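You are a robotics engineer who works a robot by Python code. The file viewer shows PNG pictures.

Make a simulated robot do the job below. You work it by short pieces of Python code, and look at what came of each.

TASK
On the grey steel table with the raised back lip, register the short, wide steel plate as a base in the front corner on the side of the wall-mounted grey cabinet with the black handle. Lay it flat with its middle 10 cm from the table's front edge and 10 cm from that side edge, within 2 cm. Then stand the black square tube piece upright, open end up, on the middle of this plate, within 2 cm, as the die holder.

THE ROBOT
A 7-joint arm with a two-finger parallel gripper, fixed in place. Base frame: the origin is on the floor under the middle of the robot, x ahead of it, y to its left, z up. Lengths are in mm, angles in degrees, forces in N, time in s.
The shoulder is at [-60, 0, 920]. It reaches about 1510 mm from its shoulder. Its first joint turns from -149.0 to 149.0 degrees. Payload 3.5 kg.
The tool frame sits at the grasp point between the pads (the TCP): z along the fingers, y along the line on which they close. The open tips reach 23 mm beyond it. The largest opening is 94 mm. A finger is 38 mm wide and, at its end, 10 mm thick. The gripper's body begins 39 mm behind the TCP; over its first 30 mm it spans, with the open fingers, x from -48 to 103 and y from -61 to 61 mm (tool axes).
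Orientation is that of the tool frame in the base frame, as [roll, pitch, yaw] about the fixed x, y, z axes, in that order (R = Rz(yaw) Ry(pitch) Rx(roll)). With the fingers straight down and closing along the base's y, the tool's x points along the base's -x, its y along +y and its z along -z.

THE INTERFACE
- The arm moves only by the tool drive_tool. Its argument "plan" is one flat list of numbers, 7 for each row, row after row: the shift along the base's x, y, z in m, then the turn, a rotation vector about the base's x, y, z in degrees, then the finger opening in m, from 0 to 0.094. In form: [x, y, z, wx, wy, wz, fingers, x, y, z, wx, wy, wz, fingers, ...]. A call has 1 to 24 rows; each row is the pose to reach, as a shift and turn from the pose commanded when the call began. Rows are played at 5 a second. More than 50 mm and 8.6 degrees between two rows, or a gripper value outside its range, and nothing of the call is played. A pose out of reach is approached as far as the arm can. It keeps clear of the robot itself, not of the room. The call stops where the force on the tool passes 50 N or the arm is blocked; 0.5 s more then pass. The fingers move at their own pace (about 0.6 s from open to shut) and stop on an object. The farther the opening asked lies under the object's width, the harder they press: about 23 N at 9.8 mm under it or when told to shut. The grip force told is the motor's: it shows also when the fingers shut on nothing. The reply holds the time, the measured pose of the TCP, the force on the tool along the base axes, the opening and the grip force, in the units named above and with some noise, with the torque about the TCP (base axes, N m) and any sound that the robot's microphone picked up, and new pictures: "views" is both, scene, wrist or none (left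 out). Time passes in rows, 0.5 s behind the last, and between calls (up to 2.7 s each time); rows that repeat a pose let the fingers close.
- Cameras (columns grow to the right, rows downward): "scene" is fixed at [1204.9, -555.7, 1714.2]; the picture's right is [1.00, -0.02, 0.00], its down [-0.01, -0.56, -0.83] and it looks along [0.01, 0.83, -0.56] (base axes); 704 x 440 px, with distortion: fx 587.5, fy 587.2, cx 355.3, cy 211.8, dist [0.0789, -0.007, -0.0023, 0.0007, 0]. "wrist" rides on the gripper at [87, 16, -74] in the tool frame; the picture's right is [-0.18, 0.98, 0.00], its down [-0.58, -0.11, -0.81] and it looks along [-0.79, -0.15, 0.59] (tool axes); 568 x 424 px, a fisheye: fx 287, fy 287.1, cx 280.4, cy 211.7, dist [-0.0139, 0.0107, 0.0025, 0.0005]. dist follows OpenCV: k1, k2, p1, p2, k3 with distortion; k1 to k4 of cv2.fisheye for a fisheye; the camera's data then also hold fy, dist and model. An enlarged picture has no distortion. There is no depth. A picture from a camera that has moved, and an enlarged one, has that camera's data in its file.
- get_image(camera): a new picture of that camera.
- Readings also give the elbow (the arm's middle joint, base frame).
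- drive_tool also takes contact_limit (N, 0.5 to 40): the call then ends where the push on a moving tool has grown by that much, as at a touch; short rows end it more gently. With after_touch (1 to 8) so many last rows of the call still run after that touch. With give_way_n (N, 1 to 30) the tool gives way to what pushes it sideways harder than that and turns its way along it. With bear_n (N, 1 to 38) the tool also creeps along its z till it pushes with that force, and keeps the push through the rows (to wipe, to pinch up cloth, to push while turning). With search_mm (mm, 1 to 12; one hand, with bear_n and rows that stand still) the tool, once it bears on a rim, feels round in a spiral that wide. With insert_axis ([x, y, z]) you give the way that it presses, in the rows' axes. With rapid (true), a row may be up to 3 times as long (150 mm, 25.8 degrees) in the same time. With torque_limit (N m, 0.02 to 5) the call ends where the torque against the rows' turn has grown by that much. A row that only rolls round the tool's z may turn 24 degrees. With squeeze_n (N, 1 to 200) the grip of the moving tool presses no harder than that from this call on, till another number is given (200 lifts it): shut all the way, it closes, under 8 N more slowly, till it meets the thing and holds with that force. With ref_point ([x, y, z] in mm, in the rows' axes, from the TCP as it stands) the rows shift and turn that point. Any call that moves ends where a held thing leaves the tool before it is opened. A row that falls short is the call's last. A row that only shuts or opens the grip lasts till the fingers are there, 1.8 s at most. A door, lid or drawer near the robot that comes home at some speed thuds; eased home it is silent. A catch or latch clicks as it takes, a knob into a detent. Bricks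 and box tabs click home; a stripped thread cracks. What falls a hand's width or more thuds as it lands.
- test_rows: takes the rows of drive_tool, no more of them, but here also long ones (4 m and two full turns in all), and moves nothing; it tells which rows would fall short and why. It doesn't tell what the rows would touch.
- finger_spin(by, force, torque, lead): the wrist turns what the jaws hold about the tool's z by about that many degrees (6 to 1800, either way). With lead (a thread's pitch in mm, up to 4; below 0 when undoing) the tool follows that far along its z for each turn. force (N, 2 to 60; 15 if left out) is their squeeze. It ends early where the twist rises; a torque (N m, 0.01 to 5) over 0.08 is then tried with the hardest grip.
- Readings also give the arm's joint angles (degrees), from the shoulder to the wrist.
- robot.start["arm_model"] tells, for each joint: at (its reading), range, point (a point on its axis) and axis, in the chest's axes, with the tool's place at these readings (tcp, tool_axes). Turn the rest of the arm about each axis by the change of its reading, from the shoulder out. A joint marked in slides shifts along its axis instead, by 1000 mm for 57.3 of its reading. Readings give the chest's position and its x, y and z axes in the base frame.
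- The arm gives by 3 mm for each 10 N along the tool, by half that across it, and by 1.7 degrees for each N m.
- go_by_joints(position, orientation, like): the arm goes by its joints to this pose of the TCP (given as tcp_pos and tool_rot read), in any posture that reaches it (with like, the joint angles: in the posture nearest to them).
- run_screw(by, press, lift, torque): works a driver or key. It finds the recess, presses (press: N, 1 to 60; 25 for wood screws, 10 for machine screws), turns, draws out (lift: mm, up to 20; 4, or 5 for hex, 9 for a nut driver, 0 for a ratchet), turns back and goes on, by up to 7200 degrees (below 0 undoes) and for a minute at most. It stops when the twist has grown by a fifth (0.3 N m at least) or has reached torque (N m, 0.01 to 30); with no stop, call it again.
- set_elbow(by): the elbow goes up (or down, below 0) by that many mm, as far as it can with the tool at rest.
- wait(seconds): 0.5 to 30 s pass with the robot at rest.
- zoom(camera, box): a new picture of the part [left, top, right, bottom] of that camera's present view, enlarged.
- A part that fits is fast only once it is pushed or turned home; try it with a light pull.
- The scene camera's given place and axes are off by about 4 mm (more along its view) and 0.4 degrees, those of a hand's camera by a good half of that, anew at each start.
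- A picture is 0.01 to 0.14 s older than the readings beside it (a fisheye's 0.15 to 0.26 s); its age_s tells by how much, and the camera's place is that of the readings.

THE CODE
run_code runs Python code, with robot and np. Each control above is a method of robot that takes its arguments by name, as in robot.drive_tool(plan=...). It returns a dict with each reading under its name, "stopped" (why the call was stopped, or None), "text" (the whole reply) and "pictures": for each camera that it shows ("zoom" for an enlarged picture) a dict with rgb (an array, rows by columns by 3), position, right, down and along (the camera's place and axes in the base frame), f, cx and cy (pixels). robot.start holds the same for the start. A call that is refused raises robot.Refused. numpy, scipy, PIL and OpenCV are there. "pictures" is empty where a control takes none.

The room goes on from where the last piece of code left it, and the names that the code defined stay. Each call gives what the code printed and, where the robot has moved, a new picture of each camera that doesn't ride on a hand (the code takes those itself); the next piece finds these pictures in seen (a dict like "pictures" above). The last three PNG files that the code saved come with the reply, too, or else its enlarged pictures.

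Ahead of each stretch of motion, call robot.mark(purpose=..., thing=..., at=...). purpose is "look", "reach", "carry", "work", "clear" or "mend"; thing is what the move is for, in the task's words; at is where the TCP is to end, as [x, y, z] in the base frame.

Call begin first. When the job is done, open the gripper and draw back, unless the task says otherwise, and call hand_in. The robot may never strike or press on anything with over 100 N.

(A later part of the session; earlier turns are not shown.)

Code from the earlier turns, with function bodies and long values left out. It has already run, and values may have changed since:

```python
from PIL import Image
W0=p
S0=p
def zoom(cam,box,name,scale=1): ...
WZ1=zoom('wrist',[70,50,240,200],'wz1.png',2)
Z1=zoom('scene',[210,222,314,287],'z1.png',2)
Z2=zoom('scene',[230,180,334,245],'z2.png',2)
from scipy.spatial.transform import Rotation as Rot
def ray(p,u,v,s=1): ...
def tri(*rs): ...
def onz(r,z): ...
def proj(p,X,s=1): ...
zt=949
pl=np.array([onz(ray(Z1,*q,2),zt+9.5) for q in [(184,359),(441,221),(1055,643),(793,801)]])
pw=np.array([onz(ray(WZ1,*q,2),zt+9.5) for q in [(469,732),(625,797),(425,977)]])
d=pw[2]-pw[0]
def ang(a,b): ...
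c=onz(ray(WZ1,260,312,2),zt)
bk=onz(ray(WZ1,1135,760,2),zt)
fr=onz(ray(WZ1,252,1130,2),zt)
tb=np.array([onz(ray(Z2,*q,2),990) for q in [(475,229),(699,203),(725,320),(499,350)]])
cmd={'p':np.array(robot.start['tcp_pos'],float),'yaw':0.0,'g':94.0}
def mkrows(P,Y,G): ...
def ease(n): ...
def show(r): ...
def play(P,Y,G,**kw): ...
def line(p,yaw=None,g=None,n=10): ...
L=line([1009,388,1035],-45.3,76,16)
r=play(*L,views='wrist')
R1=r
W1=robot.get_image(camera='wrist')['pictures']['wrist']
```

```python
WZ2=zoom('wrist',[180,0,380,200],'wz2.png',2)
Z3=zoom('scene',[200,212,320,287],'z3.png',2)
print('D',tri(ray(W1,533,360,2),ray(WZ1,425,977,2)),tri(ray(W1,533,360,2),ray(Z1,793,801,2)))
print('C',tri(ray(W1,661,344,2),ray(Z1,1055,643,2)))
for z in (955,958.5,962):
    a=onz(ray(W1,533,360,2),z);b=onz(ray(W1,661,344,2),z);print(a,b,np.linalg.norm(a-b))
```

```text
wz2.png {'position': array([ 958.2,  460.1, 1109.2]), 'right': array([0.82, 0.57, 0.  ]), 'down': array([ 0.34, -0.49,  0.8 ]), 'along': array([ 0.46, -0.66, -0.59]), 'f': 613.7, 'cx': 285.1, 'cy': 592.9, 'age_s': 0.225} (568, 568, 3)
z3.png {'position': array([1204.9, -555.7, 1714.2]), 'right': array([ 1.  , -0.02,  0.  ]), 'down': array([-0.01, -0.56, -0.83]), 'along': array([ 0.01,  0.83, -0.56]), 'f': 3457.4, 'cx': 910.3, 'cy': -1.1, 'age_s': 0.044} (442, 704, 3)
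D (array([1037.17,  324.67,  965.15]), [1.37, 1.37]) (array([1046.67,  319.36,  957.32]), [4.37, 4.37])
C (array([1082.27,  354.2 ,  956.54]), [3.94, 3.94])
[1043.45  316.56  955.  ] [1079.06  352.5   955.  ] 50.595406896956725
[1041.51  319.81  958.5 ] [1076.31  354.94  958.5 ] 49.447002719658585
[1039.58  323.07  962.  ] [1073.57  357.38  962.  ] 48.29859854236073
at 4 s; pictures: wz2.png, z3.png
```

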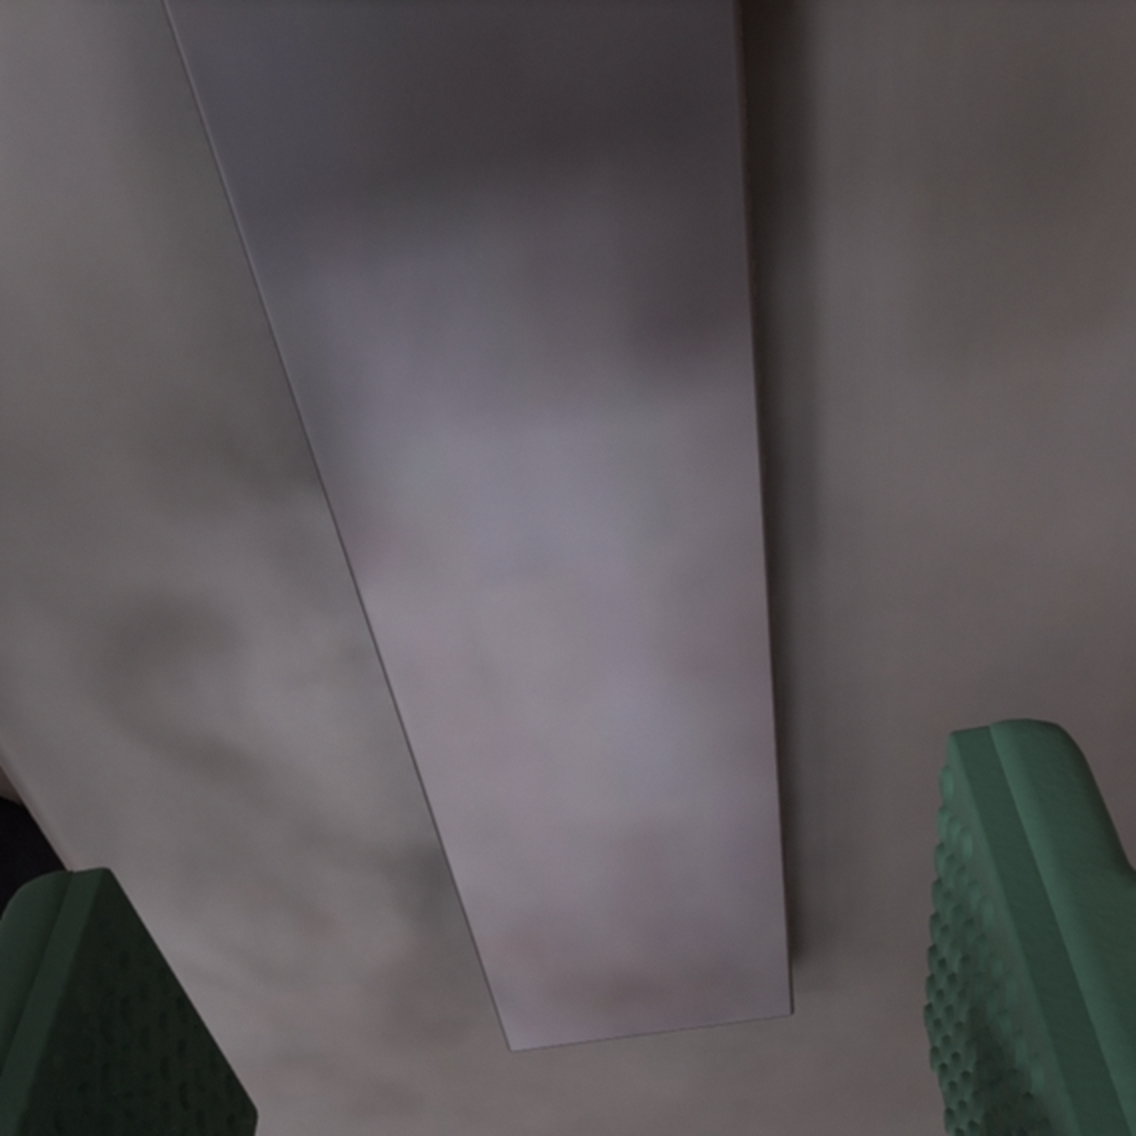

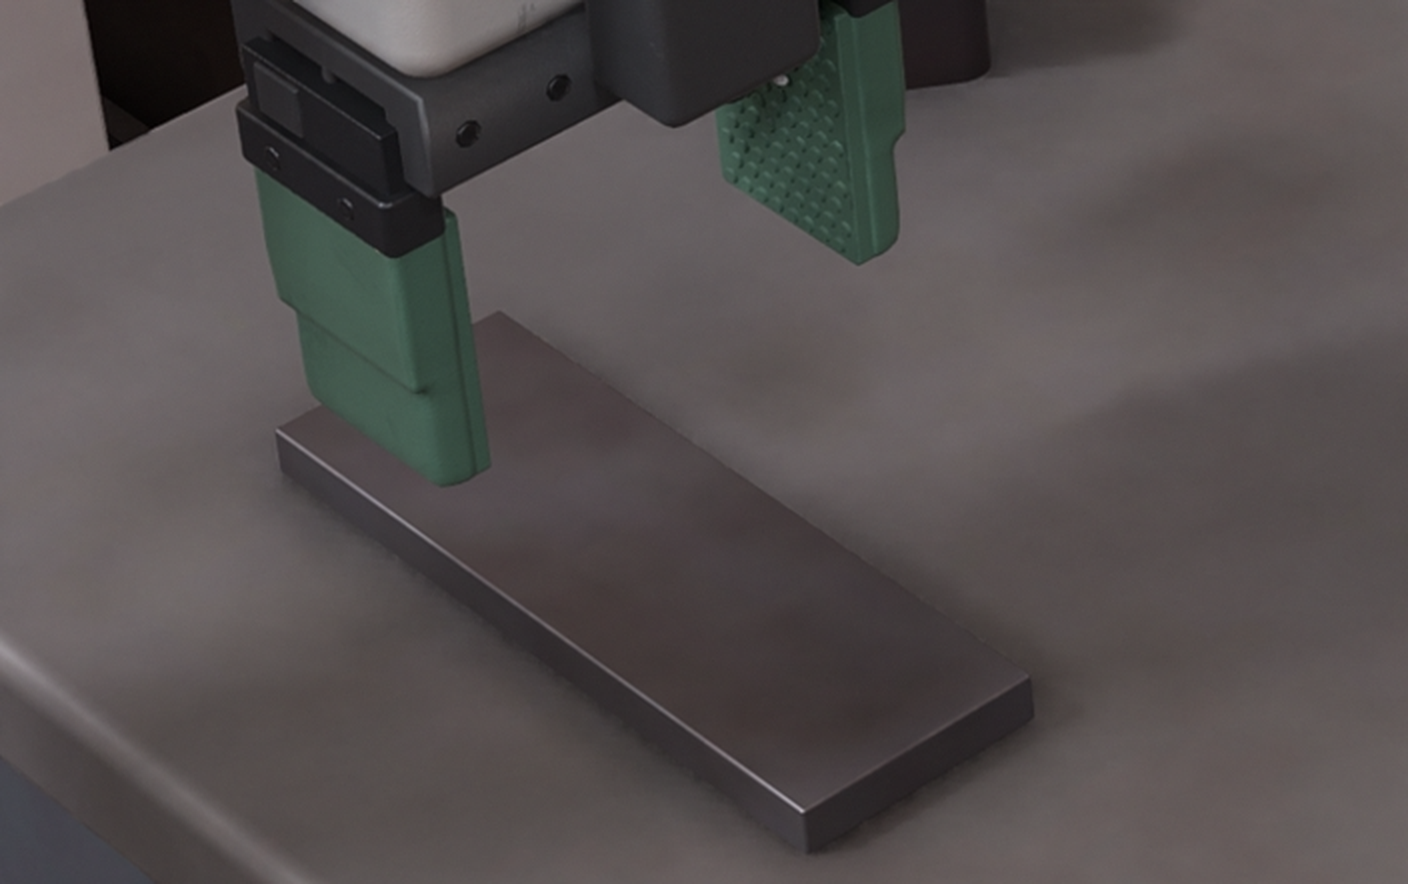

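```python
def T(r):
    return np.array(r['tcp_pos'],float),Rot.from_euler('xyz',r['tool_rot'],degrees=True).as_matrix()
p,Rm=T(R1)
for t,uv in [((19,38,23),(724,178)),((-19,38,23),(860,265)),((-19,-38,23),(490,467))]:
    X=p+Rm@np.array(t); print(X,proj(Z3,X,2),uv,onz(ray(Z3,*uv,2),X[2])-X)
for t,uv in [((19,38,23),(951,732)),((19,-38,23),(107,868)),((-19,-38,23),(257,1113))]:
    X=p+Rm@np.array(t); print(X,proj(WZ2,X,2),uv,onz(ray(WZ2,*uv,2),X[2])-X)
u=np.array([np.cos(np.radians(-45.2)),np.sin(np.radians(-45.2)),0]);v=np.array([-u[1],u[0],0])
for z in (955,958.5,962):
    q=np.array([onz(ray(WZ2,*k,2),z) for k in [(166,0),(738,0),(792,1014),(511,1051)]])
    print(z,q[:,:2].ravel(),ang(q[0],q[3]),ang(q[1],q[2]),np.linalg.norm(q[2]-q[3]),(q[2]+q[3])/2-74.5*u, (q-p)@v,(q-p)@u)
```

```text
[1020.94  427.66 1013.03] [671.03 170.82] (724, 178) [ 9.56 -2.45  0.  ]
[1047.85  400.83 1012.97] [809.8  260.85] (860, 265) [ 8.79 -1.49  0.  ]
[ 994.21  347.   1012.97] [448.96 458.03] (490, 467) [ 7.17 -2.65  0.  ]
[1020.94  427.66 1013.03] [951.34 723.1 ] (951, 732) [ 0.64 -0.61  0.  ]
[ 967.29  373.82 1013.03] [141.06 853.31] (107, 868) [-2.15 -3.61  0.  ]
[ 994.21  347.   1012.97] [ 285.86 1103.53] (257, 1113) [-2.17 -3.65  0.  ]
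955 [ 942.47  417.74  985.64  447.42 1079.95  352.66 1043.91  316.22] -45.0248142262703 -45.13598466126641 51.25886257506265 [1009.43  387.3   955.  ] [-24.76  26.78  26.93 -24.33] [-67.5  -58.13  75.56  76.02]
958.5 [ 942.82  418.71  985.02  447.71 1077.19  355.1  1041.96  319.48] -45.024814226270294 -45.13598466126635 50.09539941674427 [1007.08  390.16  958.5 ] [-23.83  26.54  26.69 -23.4 ] [-67.93 -58.77  71.88  72.33]
962 [ 943.18  419.67  984.4   448.   1074.43  357.54 1040.01  322.75] -45.02481422627033 -45.13598466126636 48.93193625842569 [1004.72  393.01  962.  ] [-22.9   26.3   26.45 -22.48] [-68.36 -59.42  68.21  68.64]
at 4 s; pictures: none, as the robot has not moved
```

```python
robot.mark(purpose='reach',thing='short, wide steel plate',at=[1008,392,974])
r=play(*line([1008.8,392.6,973.3],-45.4,76,6)); R2=r
WZ3=zoom('wrist',[140,60,440,300],'wz3.png',2)
Z4=zoom('scene',[200,212,320,287],'z4.png',2)
```

```text
{'stopped': None, 'clock': 6.1, 'tcp_pos': [1007.6, 391.5, 974.4], 'tool_rot': [-180.0, -0.1, 134.4], 'wrist_force': [-0.5, 0.4, -0.6], 'ft_torque': [-0.04, -0.01, 0.02], 'opening': 75.9, 'grip_force': 0.1, 'joint angles': [-20.1, 101.3, 17.7, 17.7, 0.1, -101.3, 65.6], 'elbow': [917.2, 358.0, 1125.4], "joints allow a turn about the tool's z of": [100.0, -230.0]}
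wz3.png {'position': array([ 958.3,  466.1, 1046.7]), 'right': array([ 0.83,  0.56, -0.  ]), 'down': array([ 0.33, -0.49,  0.81]), 'along': array([ 0.45, -0.67, -0.59]), 'f': 436.2, 'cx': 261.2, 'cy': 351.2, 'age_s': 0.232} (568, 568, 3)
z4.png {'position': array([1204.9, -555.7, 1714.2]), 'right': array([ 1.  , -0.02,  0.  ]), 'down': array([-0.01, -0.56, -0.83]), 'along': array([ 0.01,  0.83, -0.56]), 'f': 3457.4, 'cx': 910.3, 'cy': -1.1, 'age_s': 0.052} (442, 704, 3)
at 6 s; pictures: scene, wz3.png, z4.png
```

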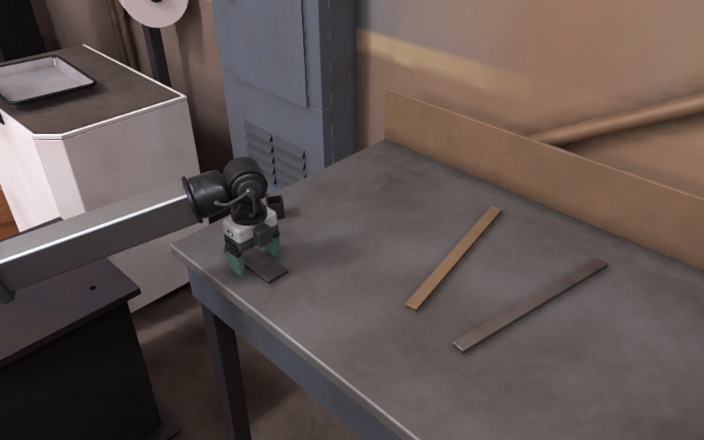

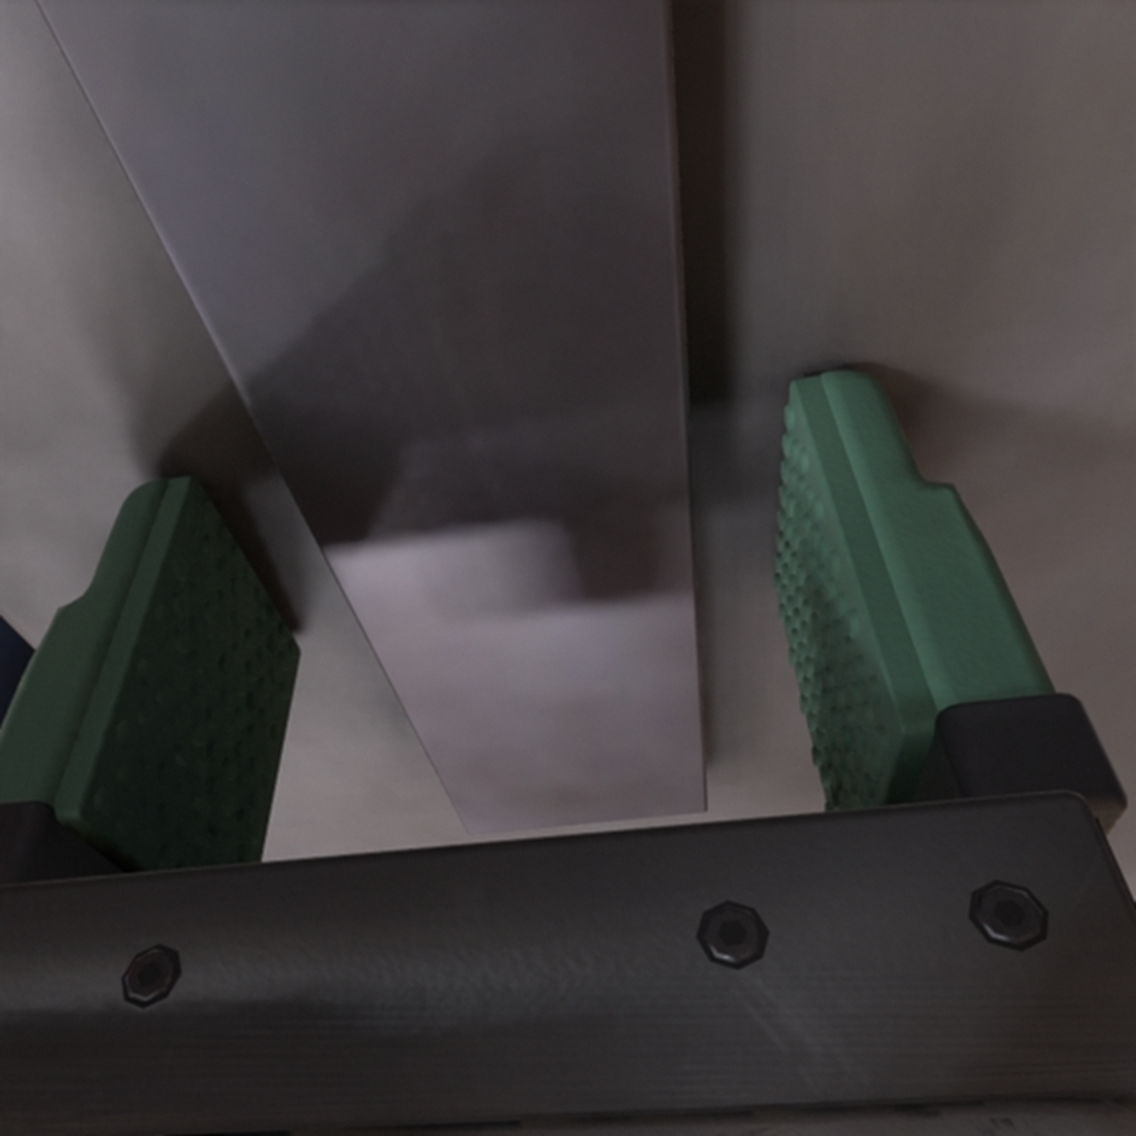

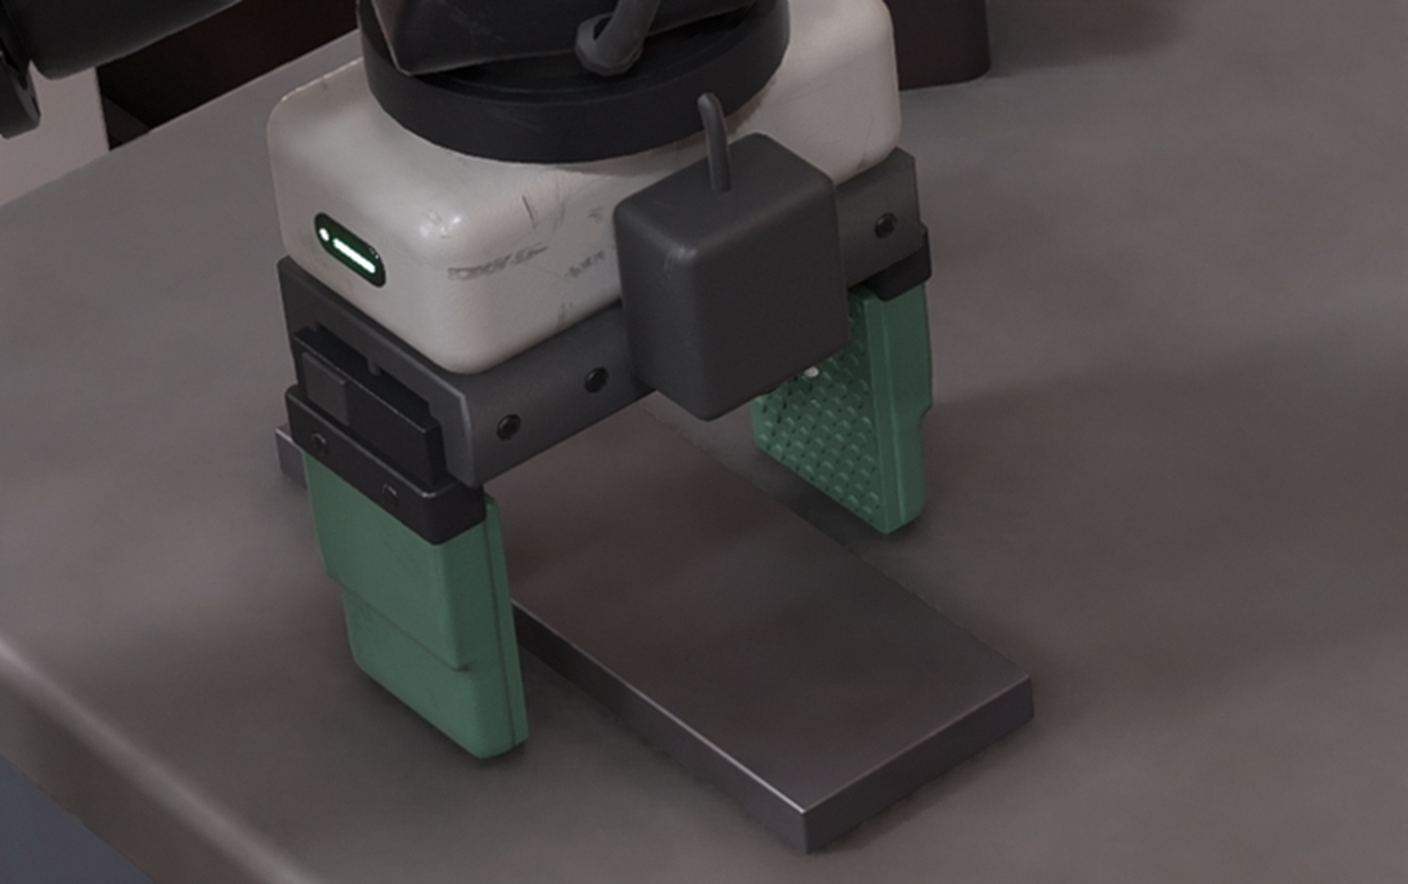

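```python
ZC=zoom('scene',[150,205,254,270],'zc.png',2)
pc=pl.mean(0)
print('scene side edge u',[(onz(ray(Z2,*k,2),949)-pc)@u for k in [(0,471),(300,322),(958,0)]])
print('wrist0 front v',[(onz(ray(WZ1,*k,2),949)-(pw[1]+pw[2])/2)@v for k in [(256,400),(253,700),(251,1100)]])
print('wrist0 side u',[(onz(ray(WZ1,*k,2),949)-(pw[1]+pw[2])/2)@u for k in [(500,432),(800,585),(1135,755)]])
print('wrist1 front v',[(onz(ray(W1,*k,2),949)-np.array([1007.1,390.2,0]))@v for k in [(197,0),(256,127),(484,517)]])
q=np.array([onz(ray(WZ3,*k,2),958.5) for k in [(37,0),(669,0),(706,810),(470,835)]]); p,Rm=T(R2)
print((q-p)@v,(q-p)@u)
print(tri(ray(WZ3,706,810,2),ray(WZ2,792,1014,2)))
```

```text
zc.png {'position': array([1204.9, -555.7, 1714.2]), 'right': array([ 1.  , -0.02,  0.  ]), 'down': array([-0.01, -0.56, -0.83]), 'along': array([ 0.01,  0.83, -0.56]), 'f': 3998.4, 'cx': 1388.5, 'cy': 46.0, 'age_s': 0.052} (442, 704, 3)
scene side edge u [np.float64(-180.1297165950092), np.float64(-180.50387614075663), np.float64(-180.10261836417496)]
wrist0 front v [np.float64(-88.5444269243041), np.float64(-88.93796439239674), np.float64(-89.05736225976136)]
wrist0 side u [np.float64(-186.5519920735167), np.float64(-187.51861256319205), np.float64(-189.2050609247204)]
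wrist1 front v [np.float64(-89.42412512361344), np.float64(-90.00046844003712), np.float64(-88.13049511533573)]
[-25.7   24.85  24.8  -25.21] [-72.27 -62.57  73.36  74.85]
(array([1079.19,  354.06,  956.47]), [0.55, 0.55])
at 6 s; pictures: zc.png
```

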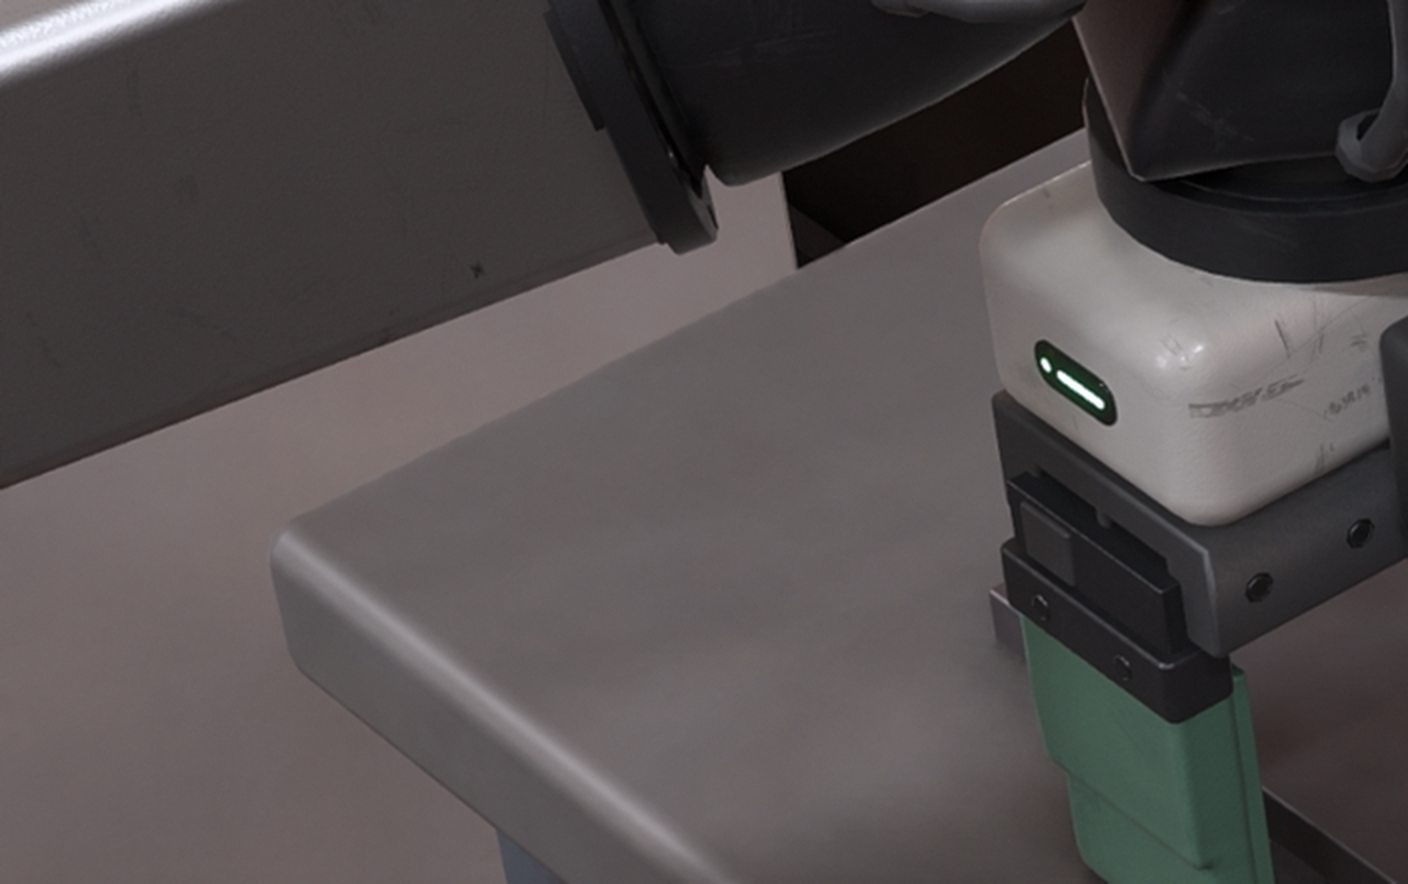

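```python
robot.mark(purpose='reach',thing='short, wide steel plate',at=[1008,392,973])
pg=cmd['p']+np.array([0.5,0.5,-1.2])
r=play([pg]*3,[cmd['yaw']]*3,[30]*3); R3=r
WZ4=zoom('wrist',[140,60,440,300],'wz4.png',1)
```

```text
{'stopped': None, 'clock': 6.7, 'tcp_pos': [1008.2, 391.8, 974.5], 'tool_rot': [180.0, 0.1, 134.7], 'wrist_force': [-1.8, 1.1, 2.0], 'mean force': [-0.42, 0.14, 2.1], 'ft_torque': [0.01, 0.02, 0.13], 'opening': 49.9, 'grip_force': 23.5, 'joint angles': [-20.1, 101.3, 17.8, 17.8, 0.1, -101.3, 65.4], 'elbow': [914.4, 358.1, 1128.4], "joints allow a turn about the tool's z of": [100.0, -230.0]}
wz4.png {'position': array([ 959.3,  465.3, 1046. ]), 'right': array([ 0.83,  0.56, -0.  ]), 'down': array([ 0.33, -0.49,  0.81]), 'along': array([ 0.45, -0.67, -0.59]), 'f': 436.2, 'cx': 261.2, 'cy': 351.2, 'age_s': 0.214} (568, 568, 3)
at 7 s; pictures: scene, wz4.png
```

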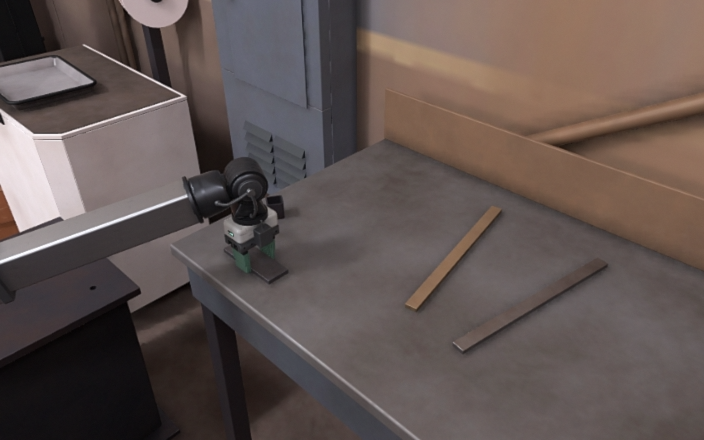

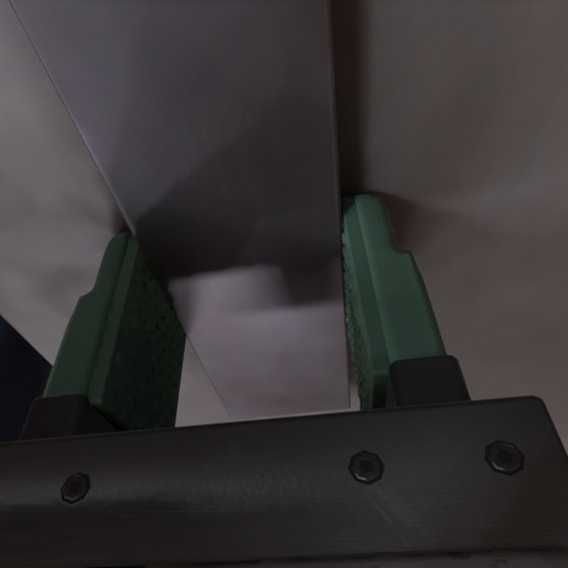

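```python
p0=cmd['p'].copy(); p1=p0-86*u+9*v
robot.mark(purpose='carry',thing='short, wide steel plate',at=[float(x) for x in p1])
s=[0,0.02,0.12,0.32,0.56,0.79,0.94,1,1,1]
h=[4,12,20,24,24,20,13,6,2,0]
P=[p0+(p1-p0)*a+np.array([0,0,b]) for a,b in zip(s,h)]
r=play(P,[cmd['yaw']]*10,[30]*10); R4=r
WZ5=zoom('wrist',[140,60,440,300],'wz5.png',1)
ZC2=zoom('scene',[160,200,280,275],'zc2.png',2)
```

```text
{'stopped': None, 'clock': 8.9, 'tcp_pos': [955.0, 459.9, 973.5], 'tool_rot': [180.0, 0.0, 134.5], 'wrist_force': [0.8, 0.4, -1.8], 'ft_torque': [-0.08, 0.04, 0.0], 'opening': 49.9, 'grip_force': 22.9, 'joint angles': [-24.4, 101.5, 17.1, 17.1, 0.0, -101.6, 69.8], 'elbow': [863.8, 418.7, 1126.6], "joints allow a turn about the tool's z of": [100.0, -240.0]}
wz5.png {'position': array([ 906.2,  533.8, 1045.7]), 'right': array([ 0.83,  0.56, -0.  ]), 'down': array([ 0.33, -0.49,  0.81]), 'along': array([ 0.45, -0.67, -0.59]), 'f': 436.2, 'cx': 261.2, 'cy': 351.2, 'age_s': 0.244} (568, 568, 3)
zc2.png {'position': array([1204.9, -555.7, 1714.2]), 'right': array([ 1.  , -0.02,  0.  ]), 'down': array([-0.01, -0.56, -0.83]), 'along': array([ 0.01,  0.83, -0.56]), 'f': 3461.1, 'cx': 1144.4, 'cy': 69.4, 'age_s': 0.097} (442, 704, 3)
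at 9 s; pictures: scene, wz5.png, zc2.png
```

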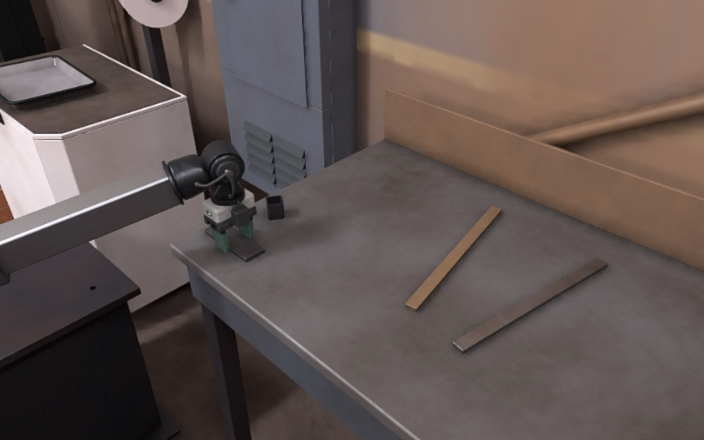

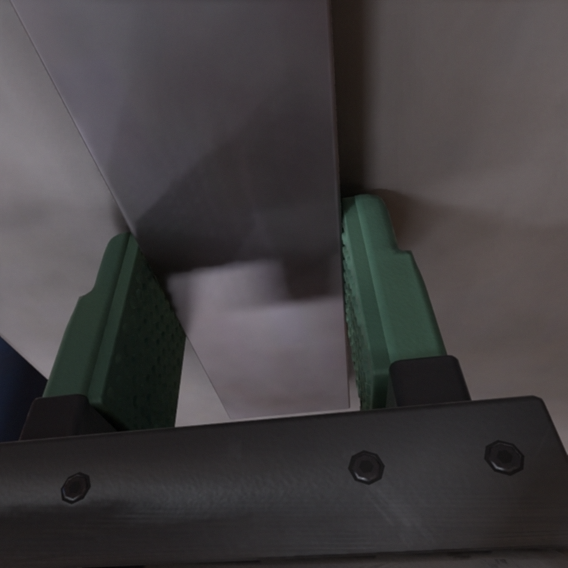

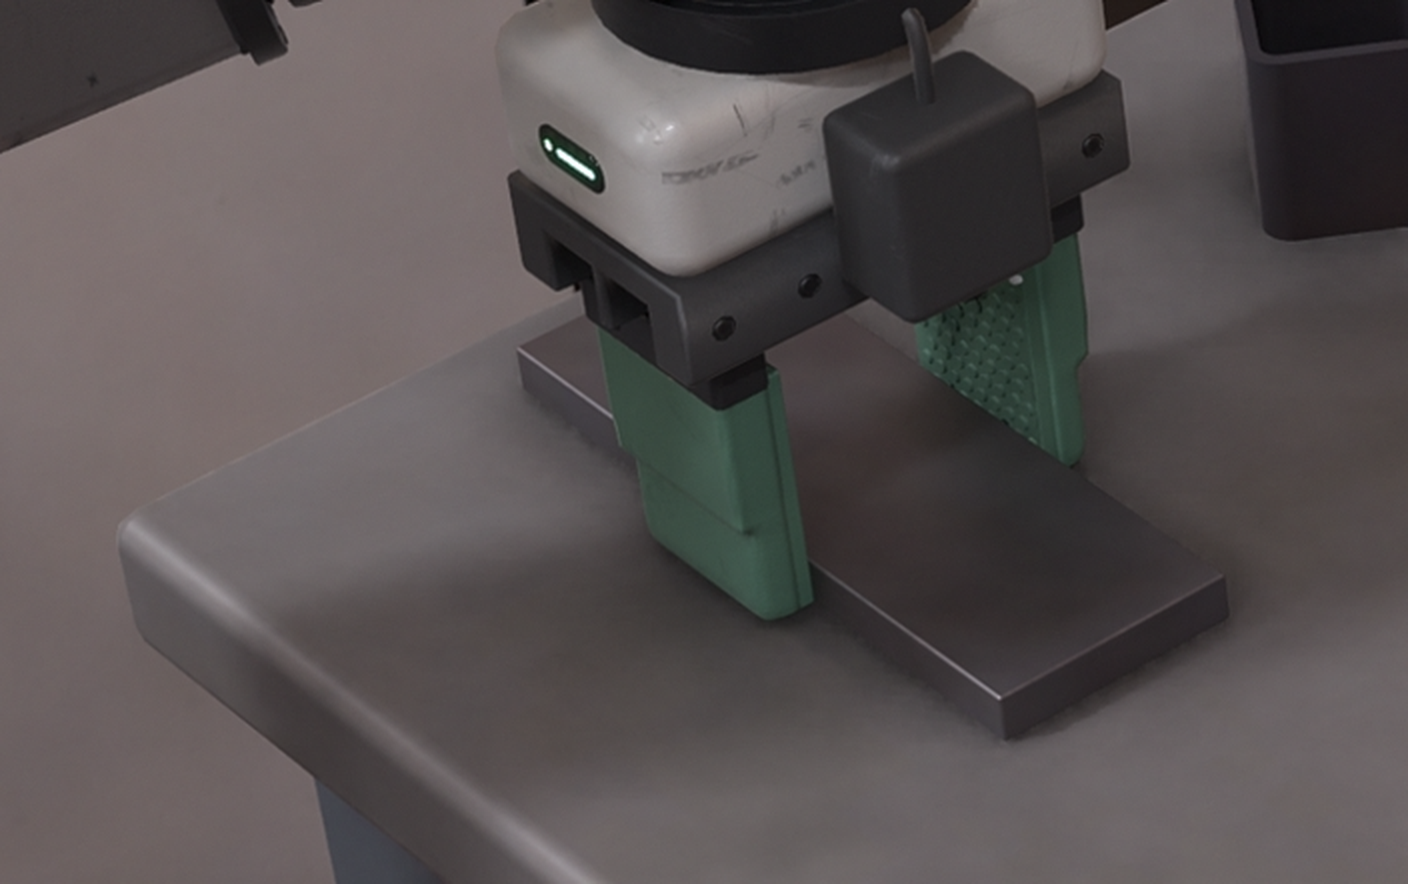

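```python
q=np.array([onz(ray(ZC2,*k,2),958.5) for k in [(517,350),(1224,575),(1001,698)]])
pc2=(q[0]+q[1])/2; print(pc2,(pc2-pc)@u+186,(pc2-pc)@v+91,ang(q[0],q[2]))
b=onz(ray(Z2,630,540,2),949); print('front bottom',b)
for z in (986,988,990,992,994):
    print(z,onz(ray(Z2,614,337,2),z),onz(ray(Z2,600,276,2),z)+[-8.2,2.3,0],onz(ray(WZ1,948,939,2),z)+[0.8,6.2,0])
```

```text
[962.19 458.44 958.5 ] 100.12553128165452 100.8585214471725 -45.17494945892131
front bottom [1044.61  542.94  949.  ]
986 [1044.21  548.59  986.  ] [1031.9   569.47  986.  ] [1035.65  564.04  986.  ]
988 [1044.65  545.56  988.  ] [1032.36  566.38  988.  ] [1033.74  565.26  988.  ]
990 [1045.09  542.53  990.  ] [1032.81  563.3   990.  ] [1031.83  566.48  990.  ]
992 [1045.54  539.49  992.  ] [1033.26  560.21  992.  ] [1029.92  567.69  992.  ]
994 [1045.98  536.46  994.  ] [1033.71  557.13  994.  ] [1028.02  568.91  994.  ]
at 9 s; pictures: none, as the robot has not moved
```

```python
pplate=cmd['p'].copy(); y0=cmd['yaw']
robot.mark(purpose='clear',thing='short, wide steel plate',at=[float(pplate[0]),float(pplate[1]),float(pplate[2])])
r=play([pplate],[y0],[68])
pt=np.array([1034,565.3,1030.])
robot.mark(purpose='reach',thing='black square tube piece',at=[1033,564,980])
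s=[0,0.0,0.06,0.2,0.42,0.65,0.85,0.96,1]
z=[980,1000,1022,1038,1044,1044,1040,1035,1030]
ys=[0,0,0.08,0.25,0.46,0.68,0.86,0.97,1]
P=[np.array([*(pplate+(pt-pplate)*a)[:2],b]) for a,b in zip(s,z)]
Y=[y0+(-77.8-y0)*a for a in ys]
r=play(P,Y,[68]*9); R5=r
WZ6=zoom('wrist',[150,0,420,240],'wz6.png',2)
ZC3=zoom('scene',[160,170,320,270],'zc3.png',2)
```

```text
{'stopped': None, 'clock': 9.5, 'tcp_pos': [955.0, 459.8, 973.4], 'tool_rot': [-179.9, 0.0, 134.5], 'wrist_force': [0.8, -0.2, 0.1], 'mean force': [0.28, -0.02, -0.86], 'ft_torque': [-0.02, 0.01, 0.02], 'opening': 67.9, 'grip_force': 0.1, 'joint angles': [-24.4, 101.5, 17.1, 17.1, 0.0, -101.6, 69.8], 'elbow': [863.8, 418.7, 1126.6], "joints allow a turn about the tool's z of": [100.0, -240.0]}
{'stopped': None, 'clock': 12.7, 'tcp_pos': [1032.5, 564.0, 1031.9], 'tool_rot': [-179.8, 0.2, 102.3], 'wrist_force': [-0.6, 0.4, 0.1], 'ft_torque': [-0.01, -0.01, 0.03], 'opening': 67.9, 'grip_force': 0.0, 'joint angles': [-27.3, 103.0, 20.7, 20.7, -0.1, -103.1, 105.0], 'elbow': [945.4, 514.4, 1182.7], "joints allow a turn about the tool's z of": [60.0, -270.0]}
wz6.png {'position': array([1030.5,  652.8, 1103.1]), 'right': array([1.  , 0.03, 0.  ]), 'down': array([ 0.02, -0.59,  0.81]), 'along': array([ 0.02, -0.81, -0.59]), 'f': 438.8, 'cx': 271.9, 'cy': 484.5, 'age_s': 0.239} (568, 568, 3)
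zc3.png {'position': array([1204.9, -555.7, 1714.2]), 'right': array([ 1.  , -0.02,  0.  ]), 'down': array([-0.01, -0.56, -0.83]), 'along': array([ 0.01,  0.83, -0.56]), 'f': 2595.1, 'cx': 857.9, 'cy': 184.4, 'age_s': 0.092} (442, 704, 3)
at 13 s; pictures: scene, wz6.png, zc3.png
```

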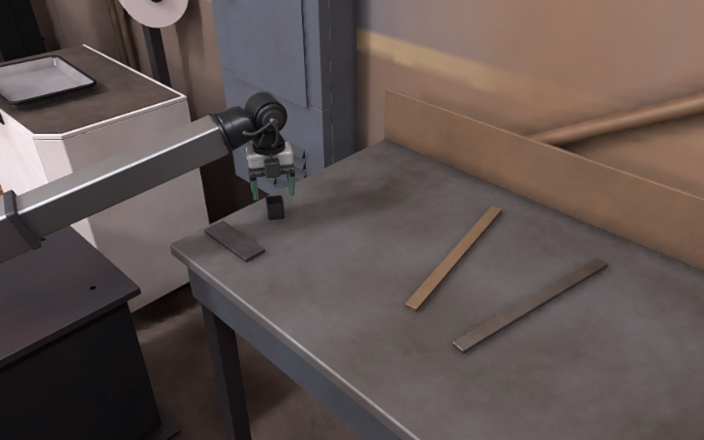

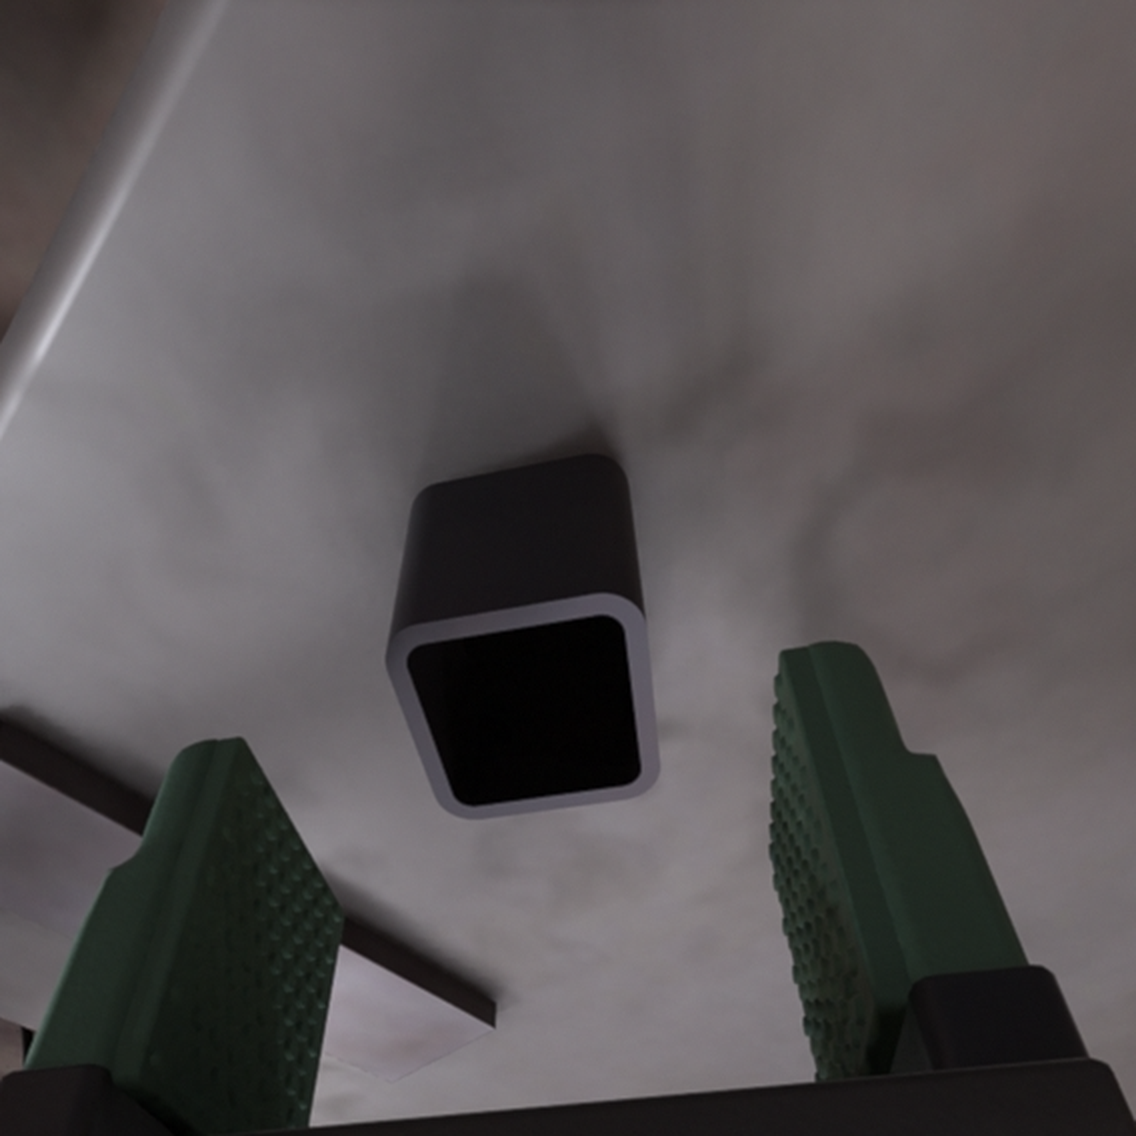

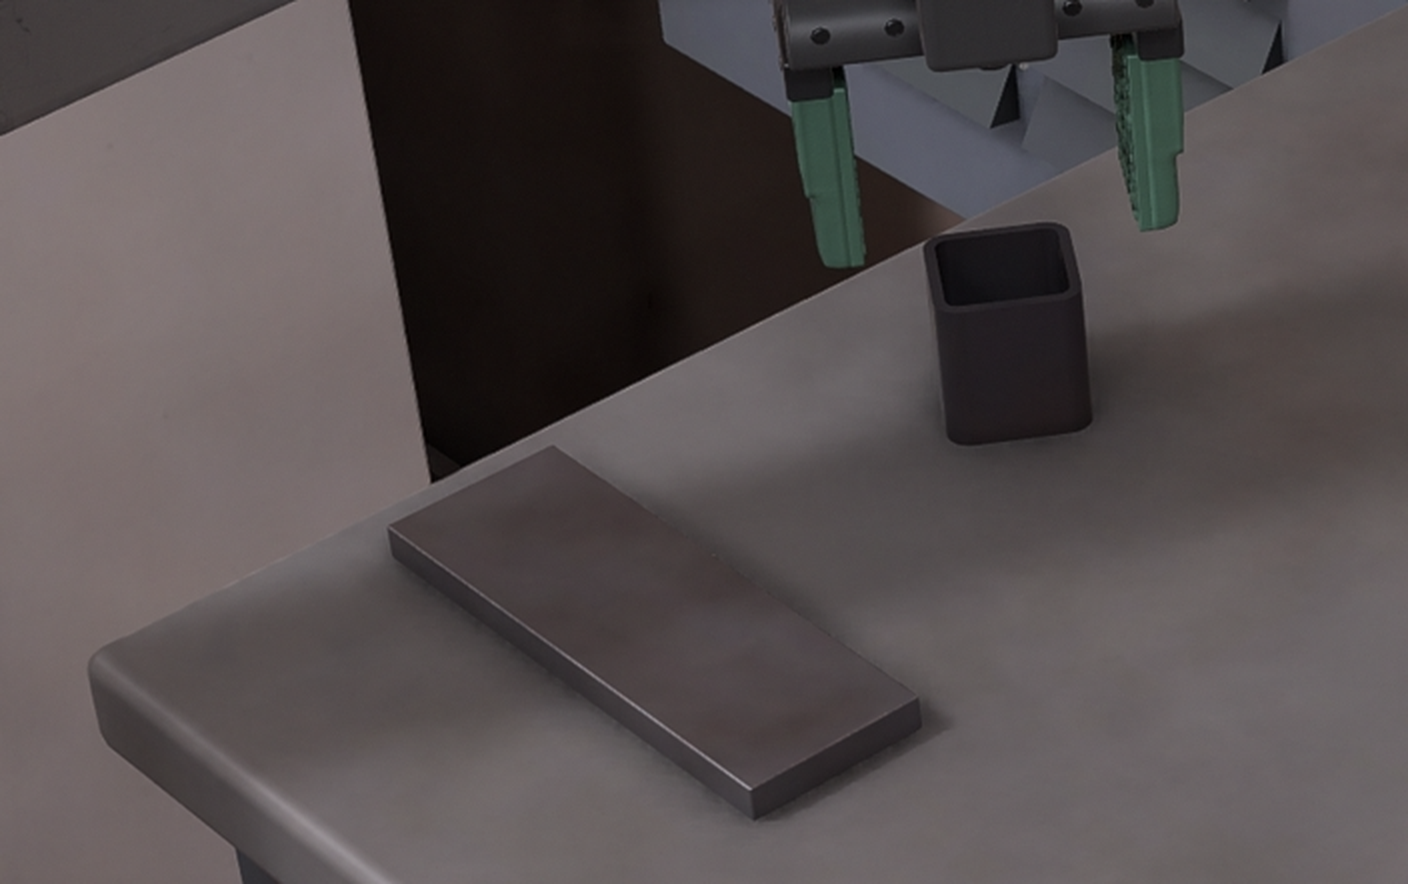

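```python
p,Rm=T(R5)
for z in (987,989.5):
    q=np.array([onz(ray(WZ6,*k,2),z) for k in [(376,634),(644,587),(663,793),(449,823)]])
    print(q.mean(0),Rm.T@(q.mean(0)-p),[np.linalg.norm(q[i]-q[(i+1)%4]) for i in range(4)],ang(q[0],q[1]),ang(q[3],q[2]),ang(q[3],q[0]),ang(q[2],q[1]))
for k in [(780,651),(242,738),(344,916)]: print(Rm.T@(onz(ray(WZ6,*k,2),1103.1-74-23)-p))
q=np.array([onz(ray(ZC3,*k,2),958.5) for k in [(388,526),(553,445),(920,697),(751,790)]]);print(q.mean(0))
# plate thickness
o,d=ray(Z1,797,851,2); X=pl[3]; t=(X[1]-o[1])/d[1]; print('thick',958.5-(o+d*t)[2])
```

```text
[1031.28  561.85  987.  ] [-1.69 -1.49 44.91] [np.float64(39.497685752780065), np.float64(39.13946472390547), np.float64(38.99817742168958), np.float64(39.166921536430706)] 12.360719059650872 12.404102978784772 102.48856773723723 101.7574057209097
[1031.27  563.8   989.5 ] [ 0.22 -1.1  42.4 ] [np.float64(38.64717572365034), np.float64(38.296668325888625), np.float64(38.1584233859081), np.float64(38.323533906447224)] 12.360719059651034 12.404102978784756 102.48856773723715 101.75740572090967
[17.59 33.99 25.62]
[ 17.43 -38.47  25.87]
[-21.63 -38.74  26.01]
[962.46 458.5  958.5 ]
thick 9.471987955624854
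at 13 s; pictures: none, as the robot has not moved
```

```python
robot.mark(purpose='reach',thing='black square tube piece',at=[1033,565,980])
P,Y,G=line([1034.5,566,978.5],-77.8,68,6)
P+= [P[-1]]*2; Y+=[Y[-1]]*2; G+=[20,20]
r=play(P,Y,G); R6=r
WZ7=zoom('wrist',[140,60,440,300],'wz7.png',1)
ZC4=zoom('scene',[160,170,320,270],'zc4.png',2)
```

```text
{'stopped': None, 'clock': 15.1, 'tcp_pos': [1034.7, 564.5, 979.6], 'tool_rot': [-179.9, 0.3, 102.2], 'wrist_force': [0.0, -1.3, 0.7], 'mean force': [0.39, -0.89, 0.27], 'ft_torque': [0.03, -0.06, -0.03], 'opening': 37.7, 'grip_force': 23.2, 'joint angles': [-27.3, 100.7, 20.4, 20.4, -0.2, -100.8, 105.0], 'elbow': [947.9, 518.3, 1135.7], "joints allow a turn about the tool's z of": [60.0, -270.0]}
wz7.png {'position': array([1032.7,  653. , 1052.1]), 'right': array([ 1.  ,  0.03, -0.  ]), 'down': array([ 0.02, -0.59,  0.81]), 'along': array([ 0.02, -0.81, -0.59]), 'f': 436.2, 'cx': 261.2, 'cy': 351.2, 'age_s': 0.235} (568, 568, 3)
zc4.png {'position': array([1204.9, -555.7, 1714.2]), 'right': array([ 1.  , -0.02,  0.  ]), 'down': array([-0.01, -0.56, -0.83]), 'along': array([ 0.01,  0.83, -0.56]), 'f': 2595.1, 'cx': 857.9, 'cy': 184.4, 'age_s': 0.088} (442, 704, 3)
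at 15 s; pictures: scene, wz7.png, zc4.png
```

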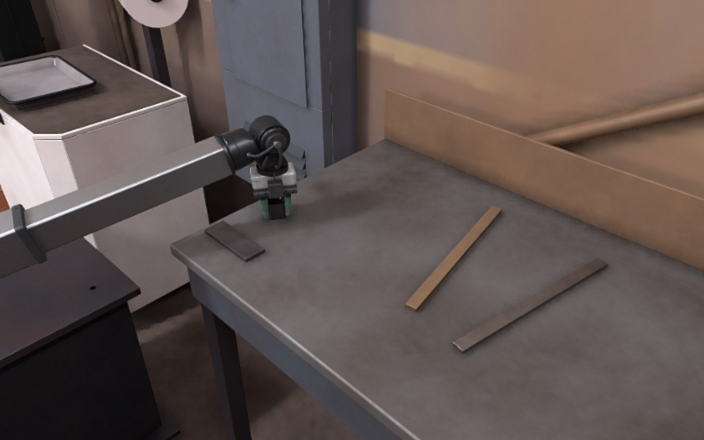

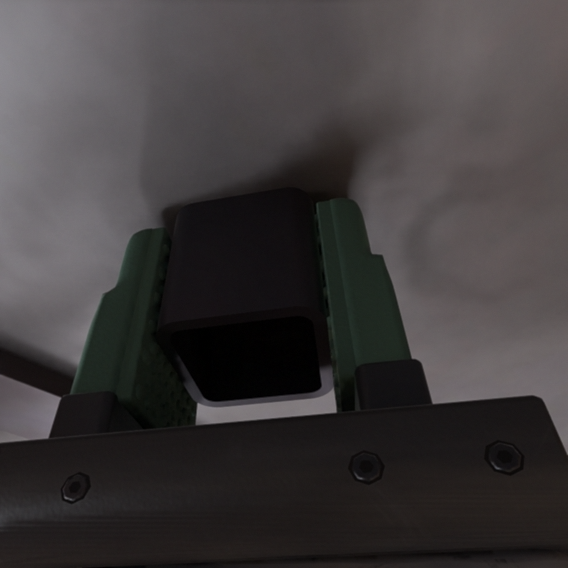

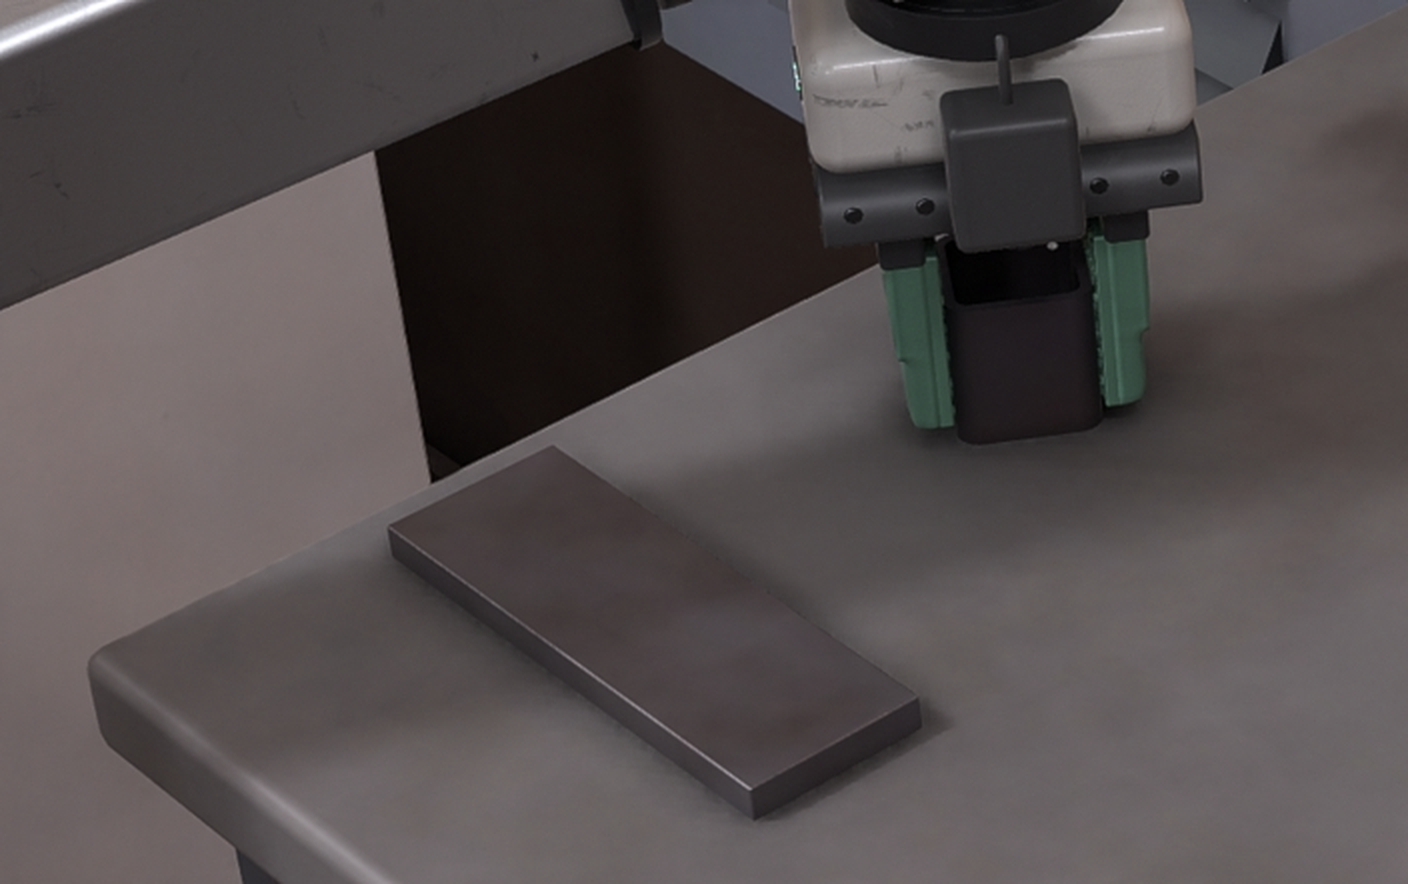

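```python
p0=cmd['p'].copy(); y0=cmd['yaw']
p1=np.array([pplate[0]-0.3,pplate[1],p0[2]])
robot.mark(purpose='carry',thing='black square tube piece',at=[float(p1[0]),float(p1[1]),989.0])
s=[0,0.02,0.11,0.28,0.5,0.72,0.89,0.98,1,1,1]
h=[5,16,28,35,37,35,30,23,15.5,11,9.0]
P=[p0+(p1-p0)*a+np.array([0,0,b]) for a,b in zip(s,h)]
Y=[y0+(-45.3-y0)*a for a in s]
r=play(P,Y,[20]*11); R7=r
WZ8=zoom('wrist',[140,60,440,300],'wz8.png',1)
ZC5=zoom('scene',[180,200,284,265],'zc5.png',2)
```

```text
{'stopped': None, 'clock': 17.7, 'tcp_pos': [953.1, 458.2, 990.5], 'tool_rot': [179.8, 0.2, 134.7], 'wrist_force': [-0.6, 0.0, 0.5], 'ft_torque': [-0.07, -0.01, -0.02], 'opening': 37.7, 'grip_force': 22.7, 'joint angles': [-24.3, 102.3, 17.1, 17.1, -0.1, -102.1, 69.6], 'elbow': [863.5, 415.4, 1142.0], "joints allow a turn about the tool's z of": [100.0, -240.0]}
wz8.png {'position': array([ 905. ,  531.6, 1061.7]), 'right': array([0.83, 0.56, 0.  ]), 'down': array([ 0.33, -0.49,  0.81]), 'along': array([ 0.45, -0.67, -0.59]), 'f': 436.2, 'cx': 261.2, 'cy': 351.2, 'age_s': 0.231} (568, 568, 3)
zc5.png {'position': array([1204.9, -555.7, 1714.2]), 'right': array([ 1.  , -0.02,  0.  ]), 'down': array([-0.01, -0.56, -0.83]), 'along': array([ 0.01,  0.83, -0.56]), 'f': 3993.3, 'cx': 1186.3, 'cy': 80.1, 'age_s': 0.084} (442, 704, 3)
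at 18 s; pictures: scene, wz8.png, zc5.png
```

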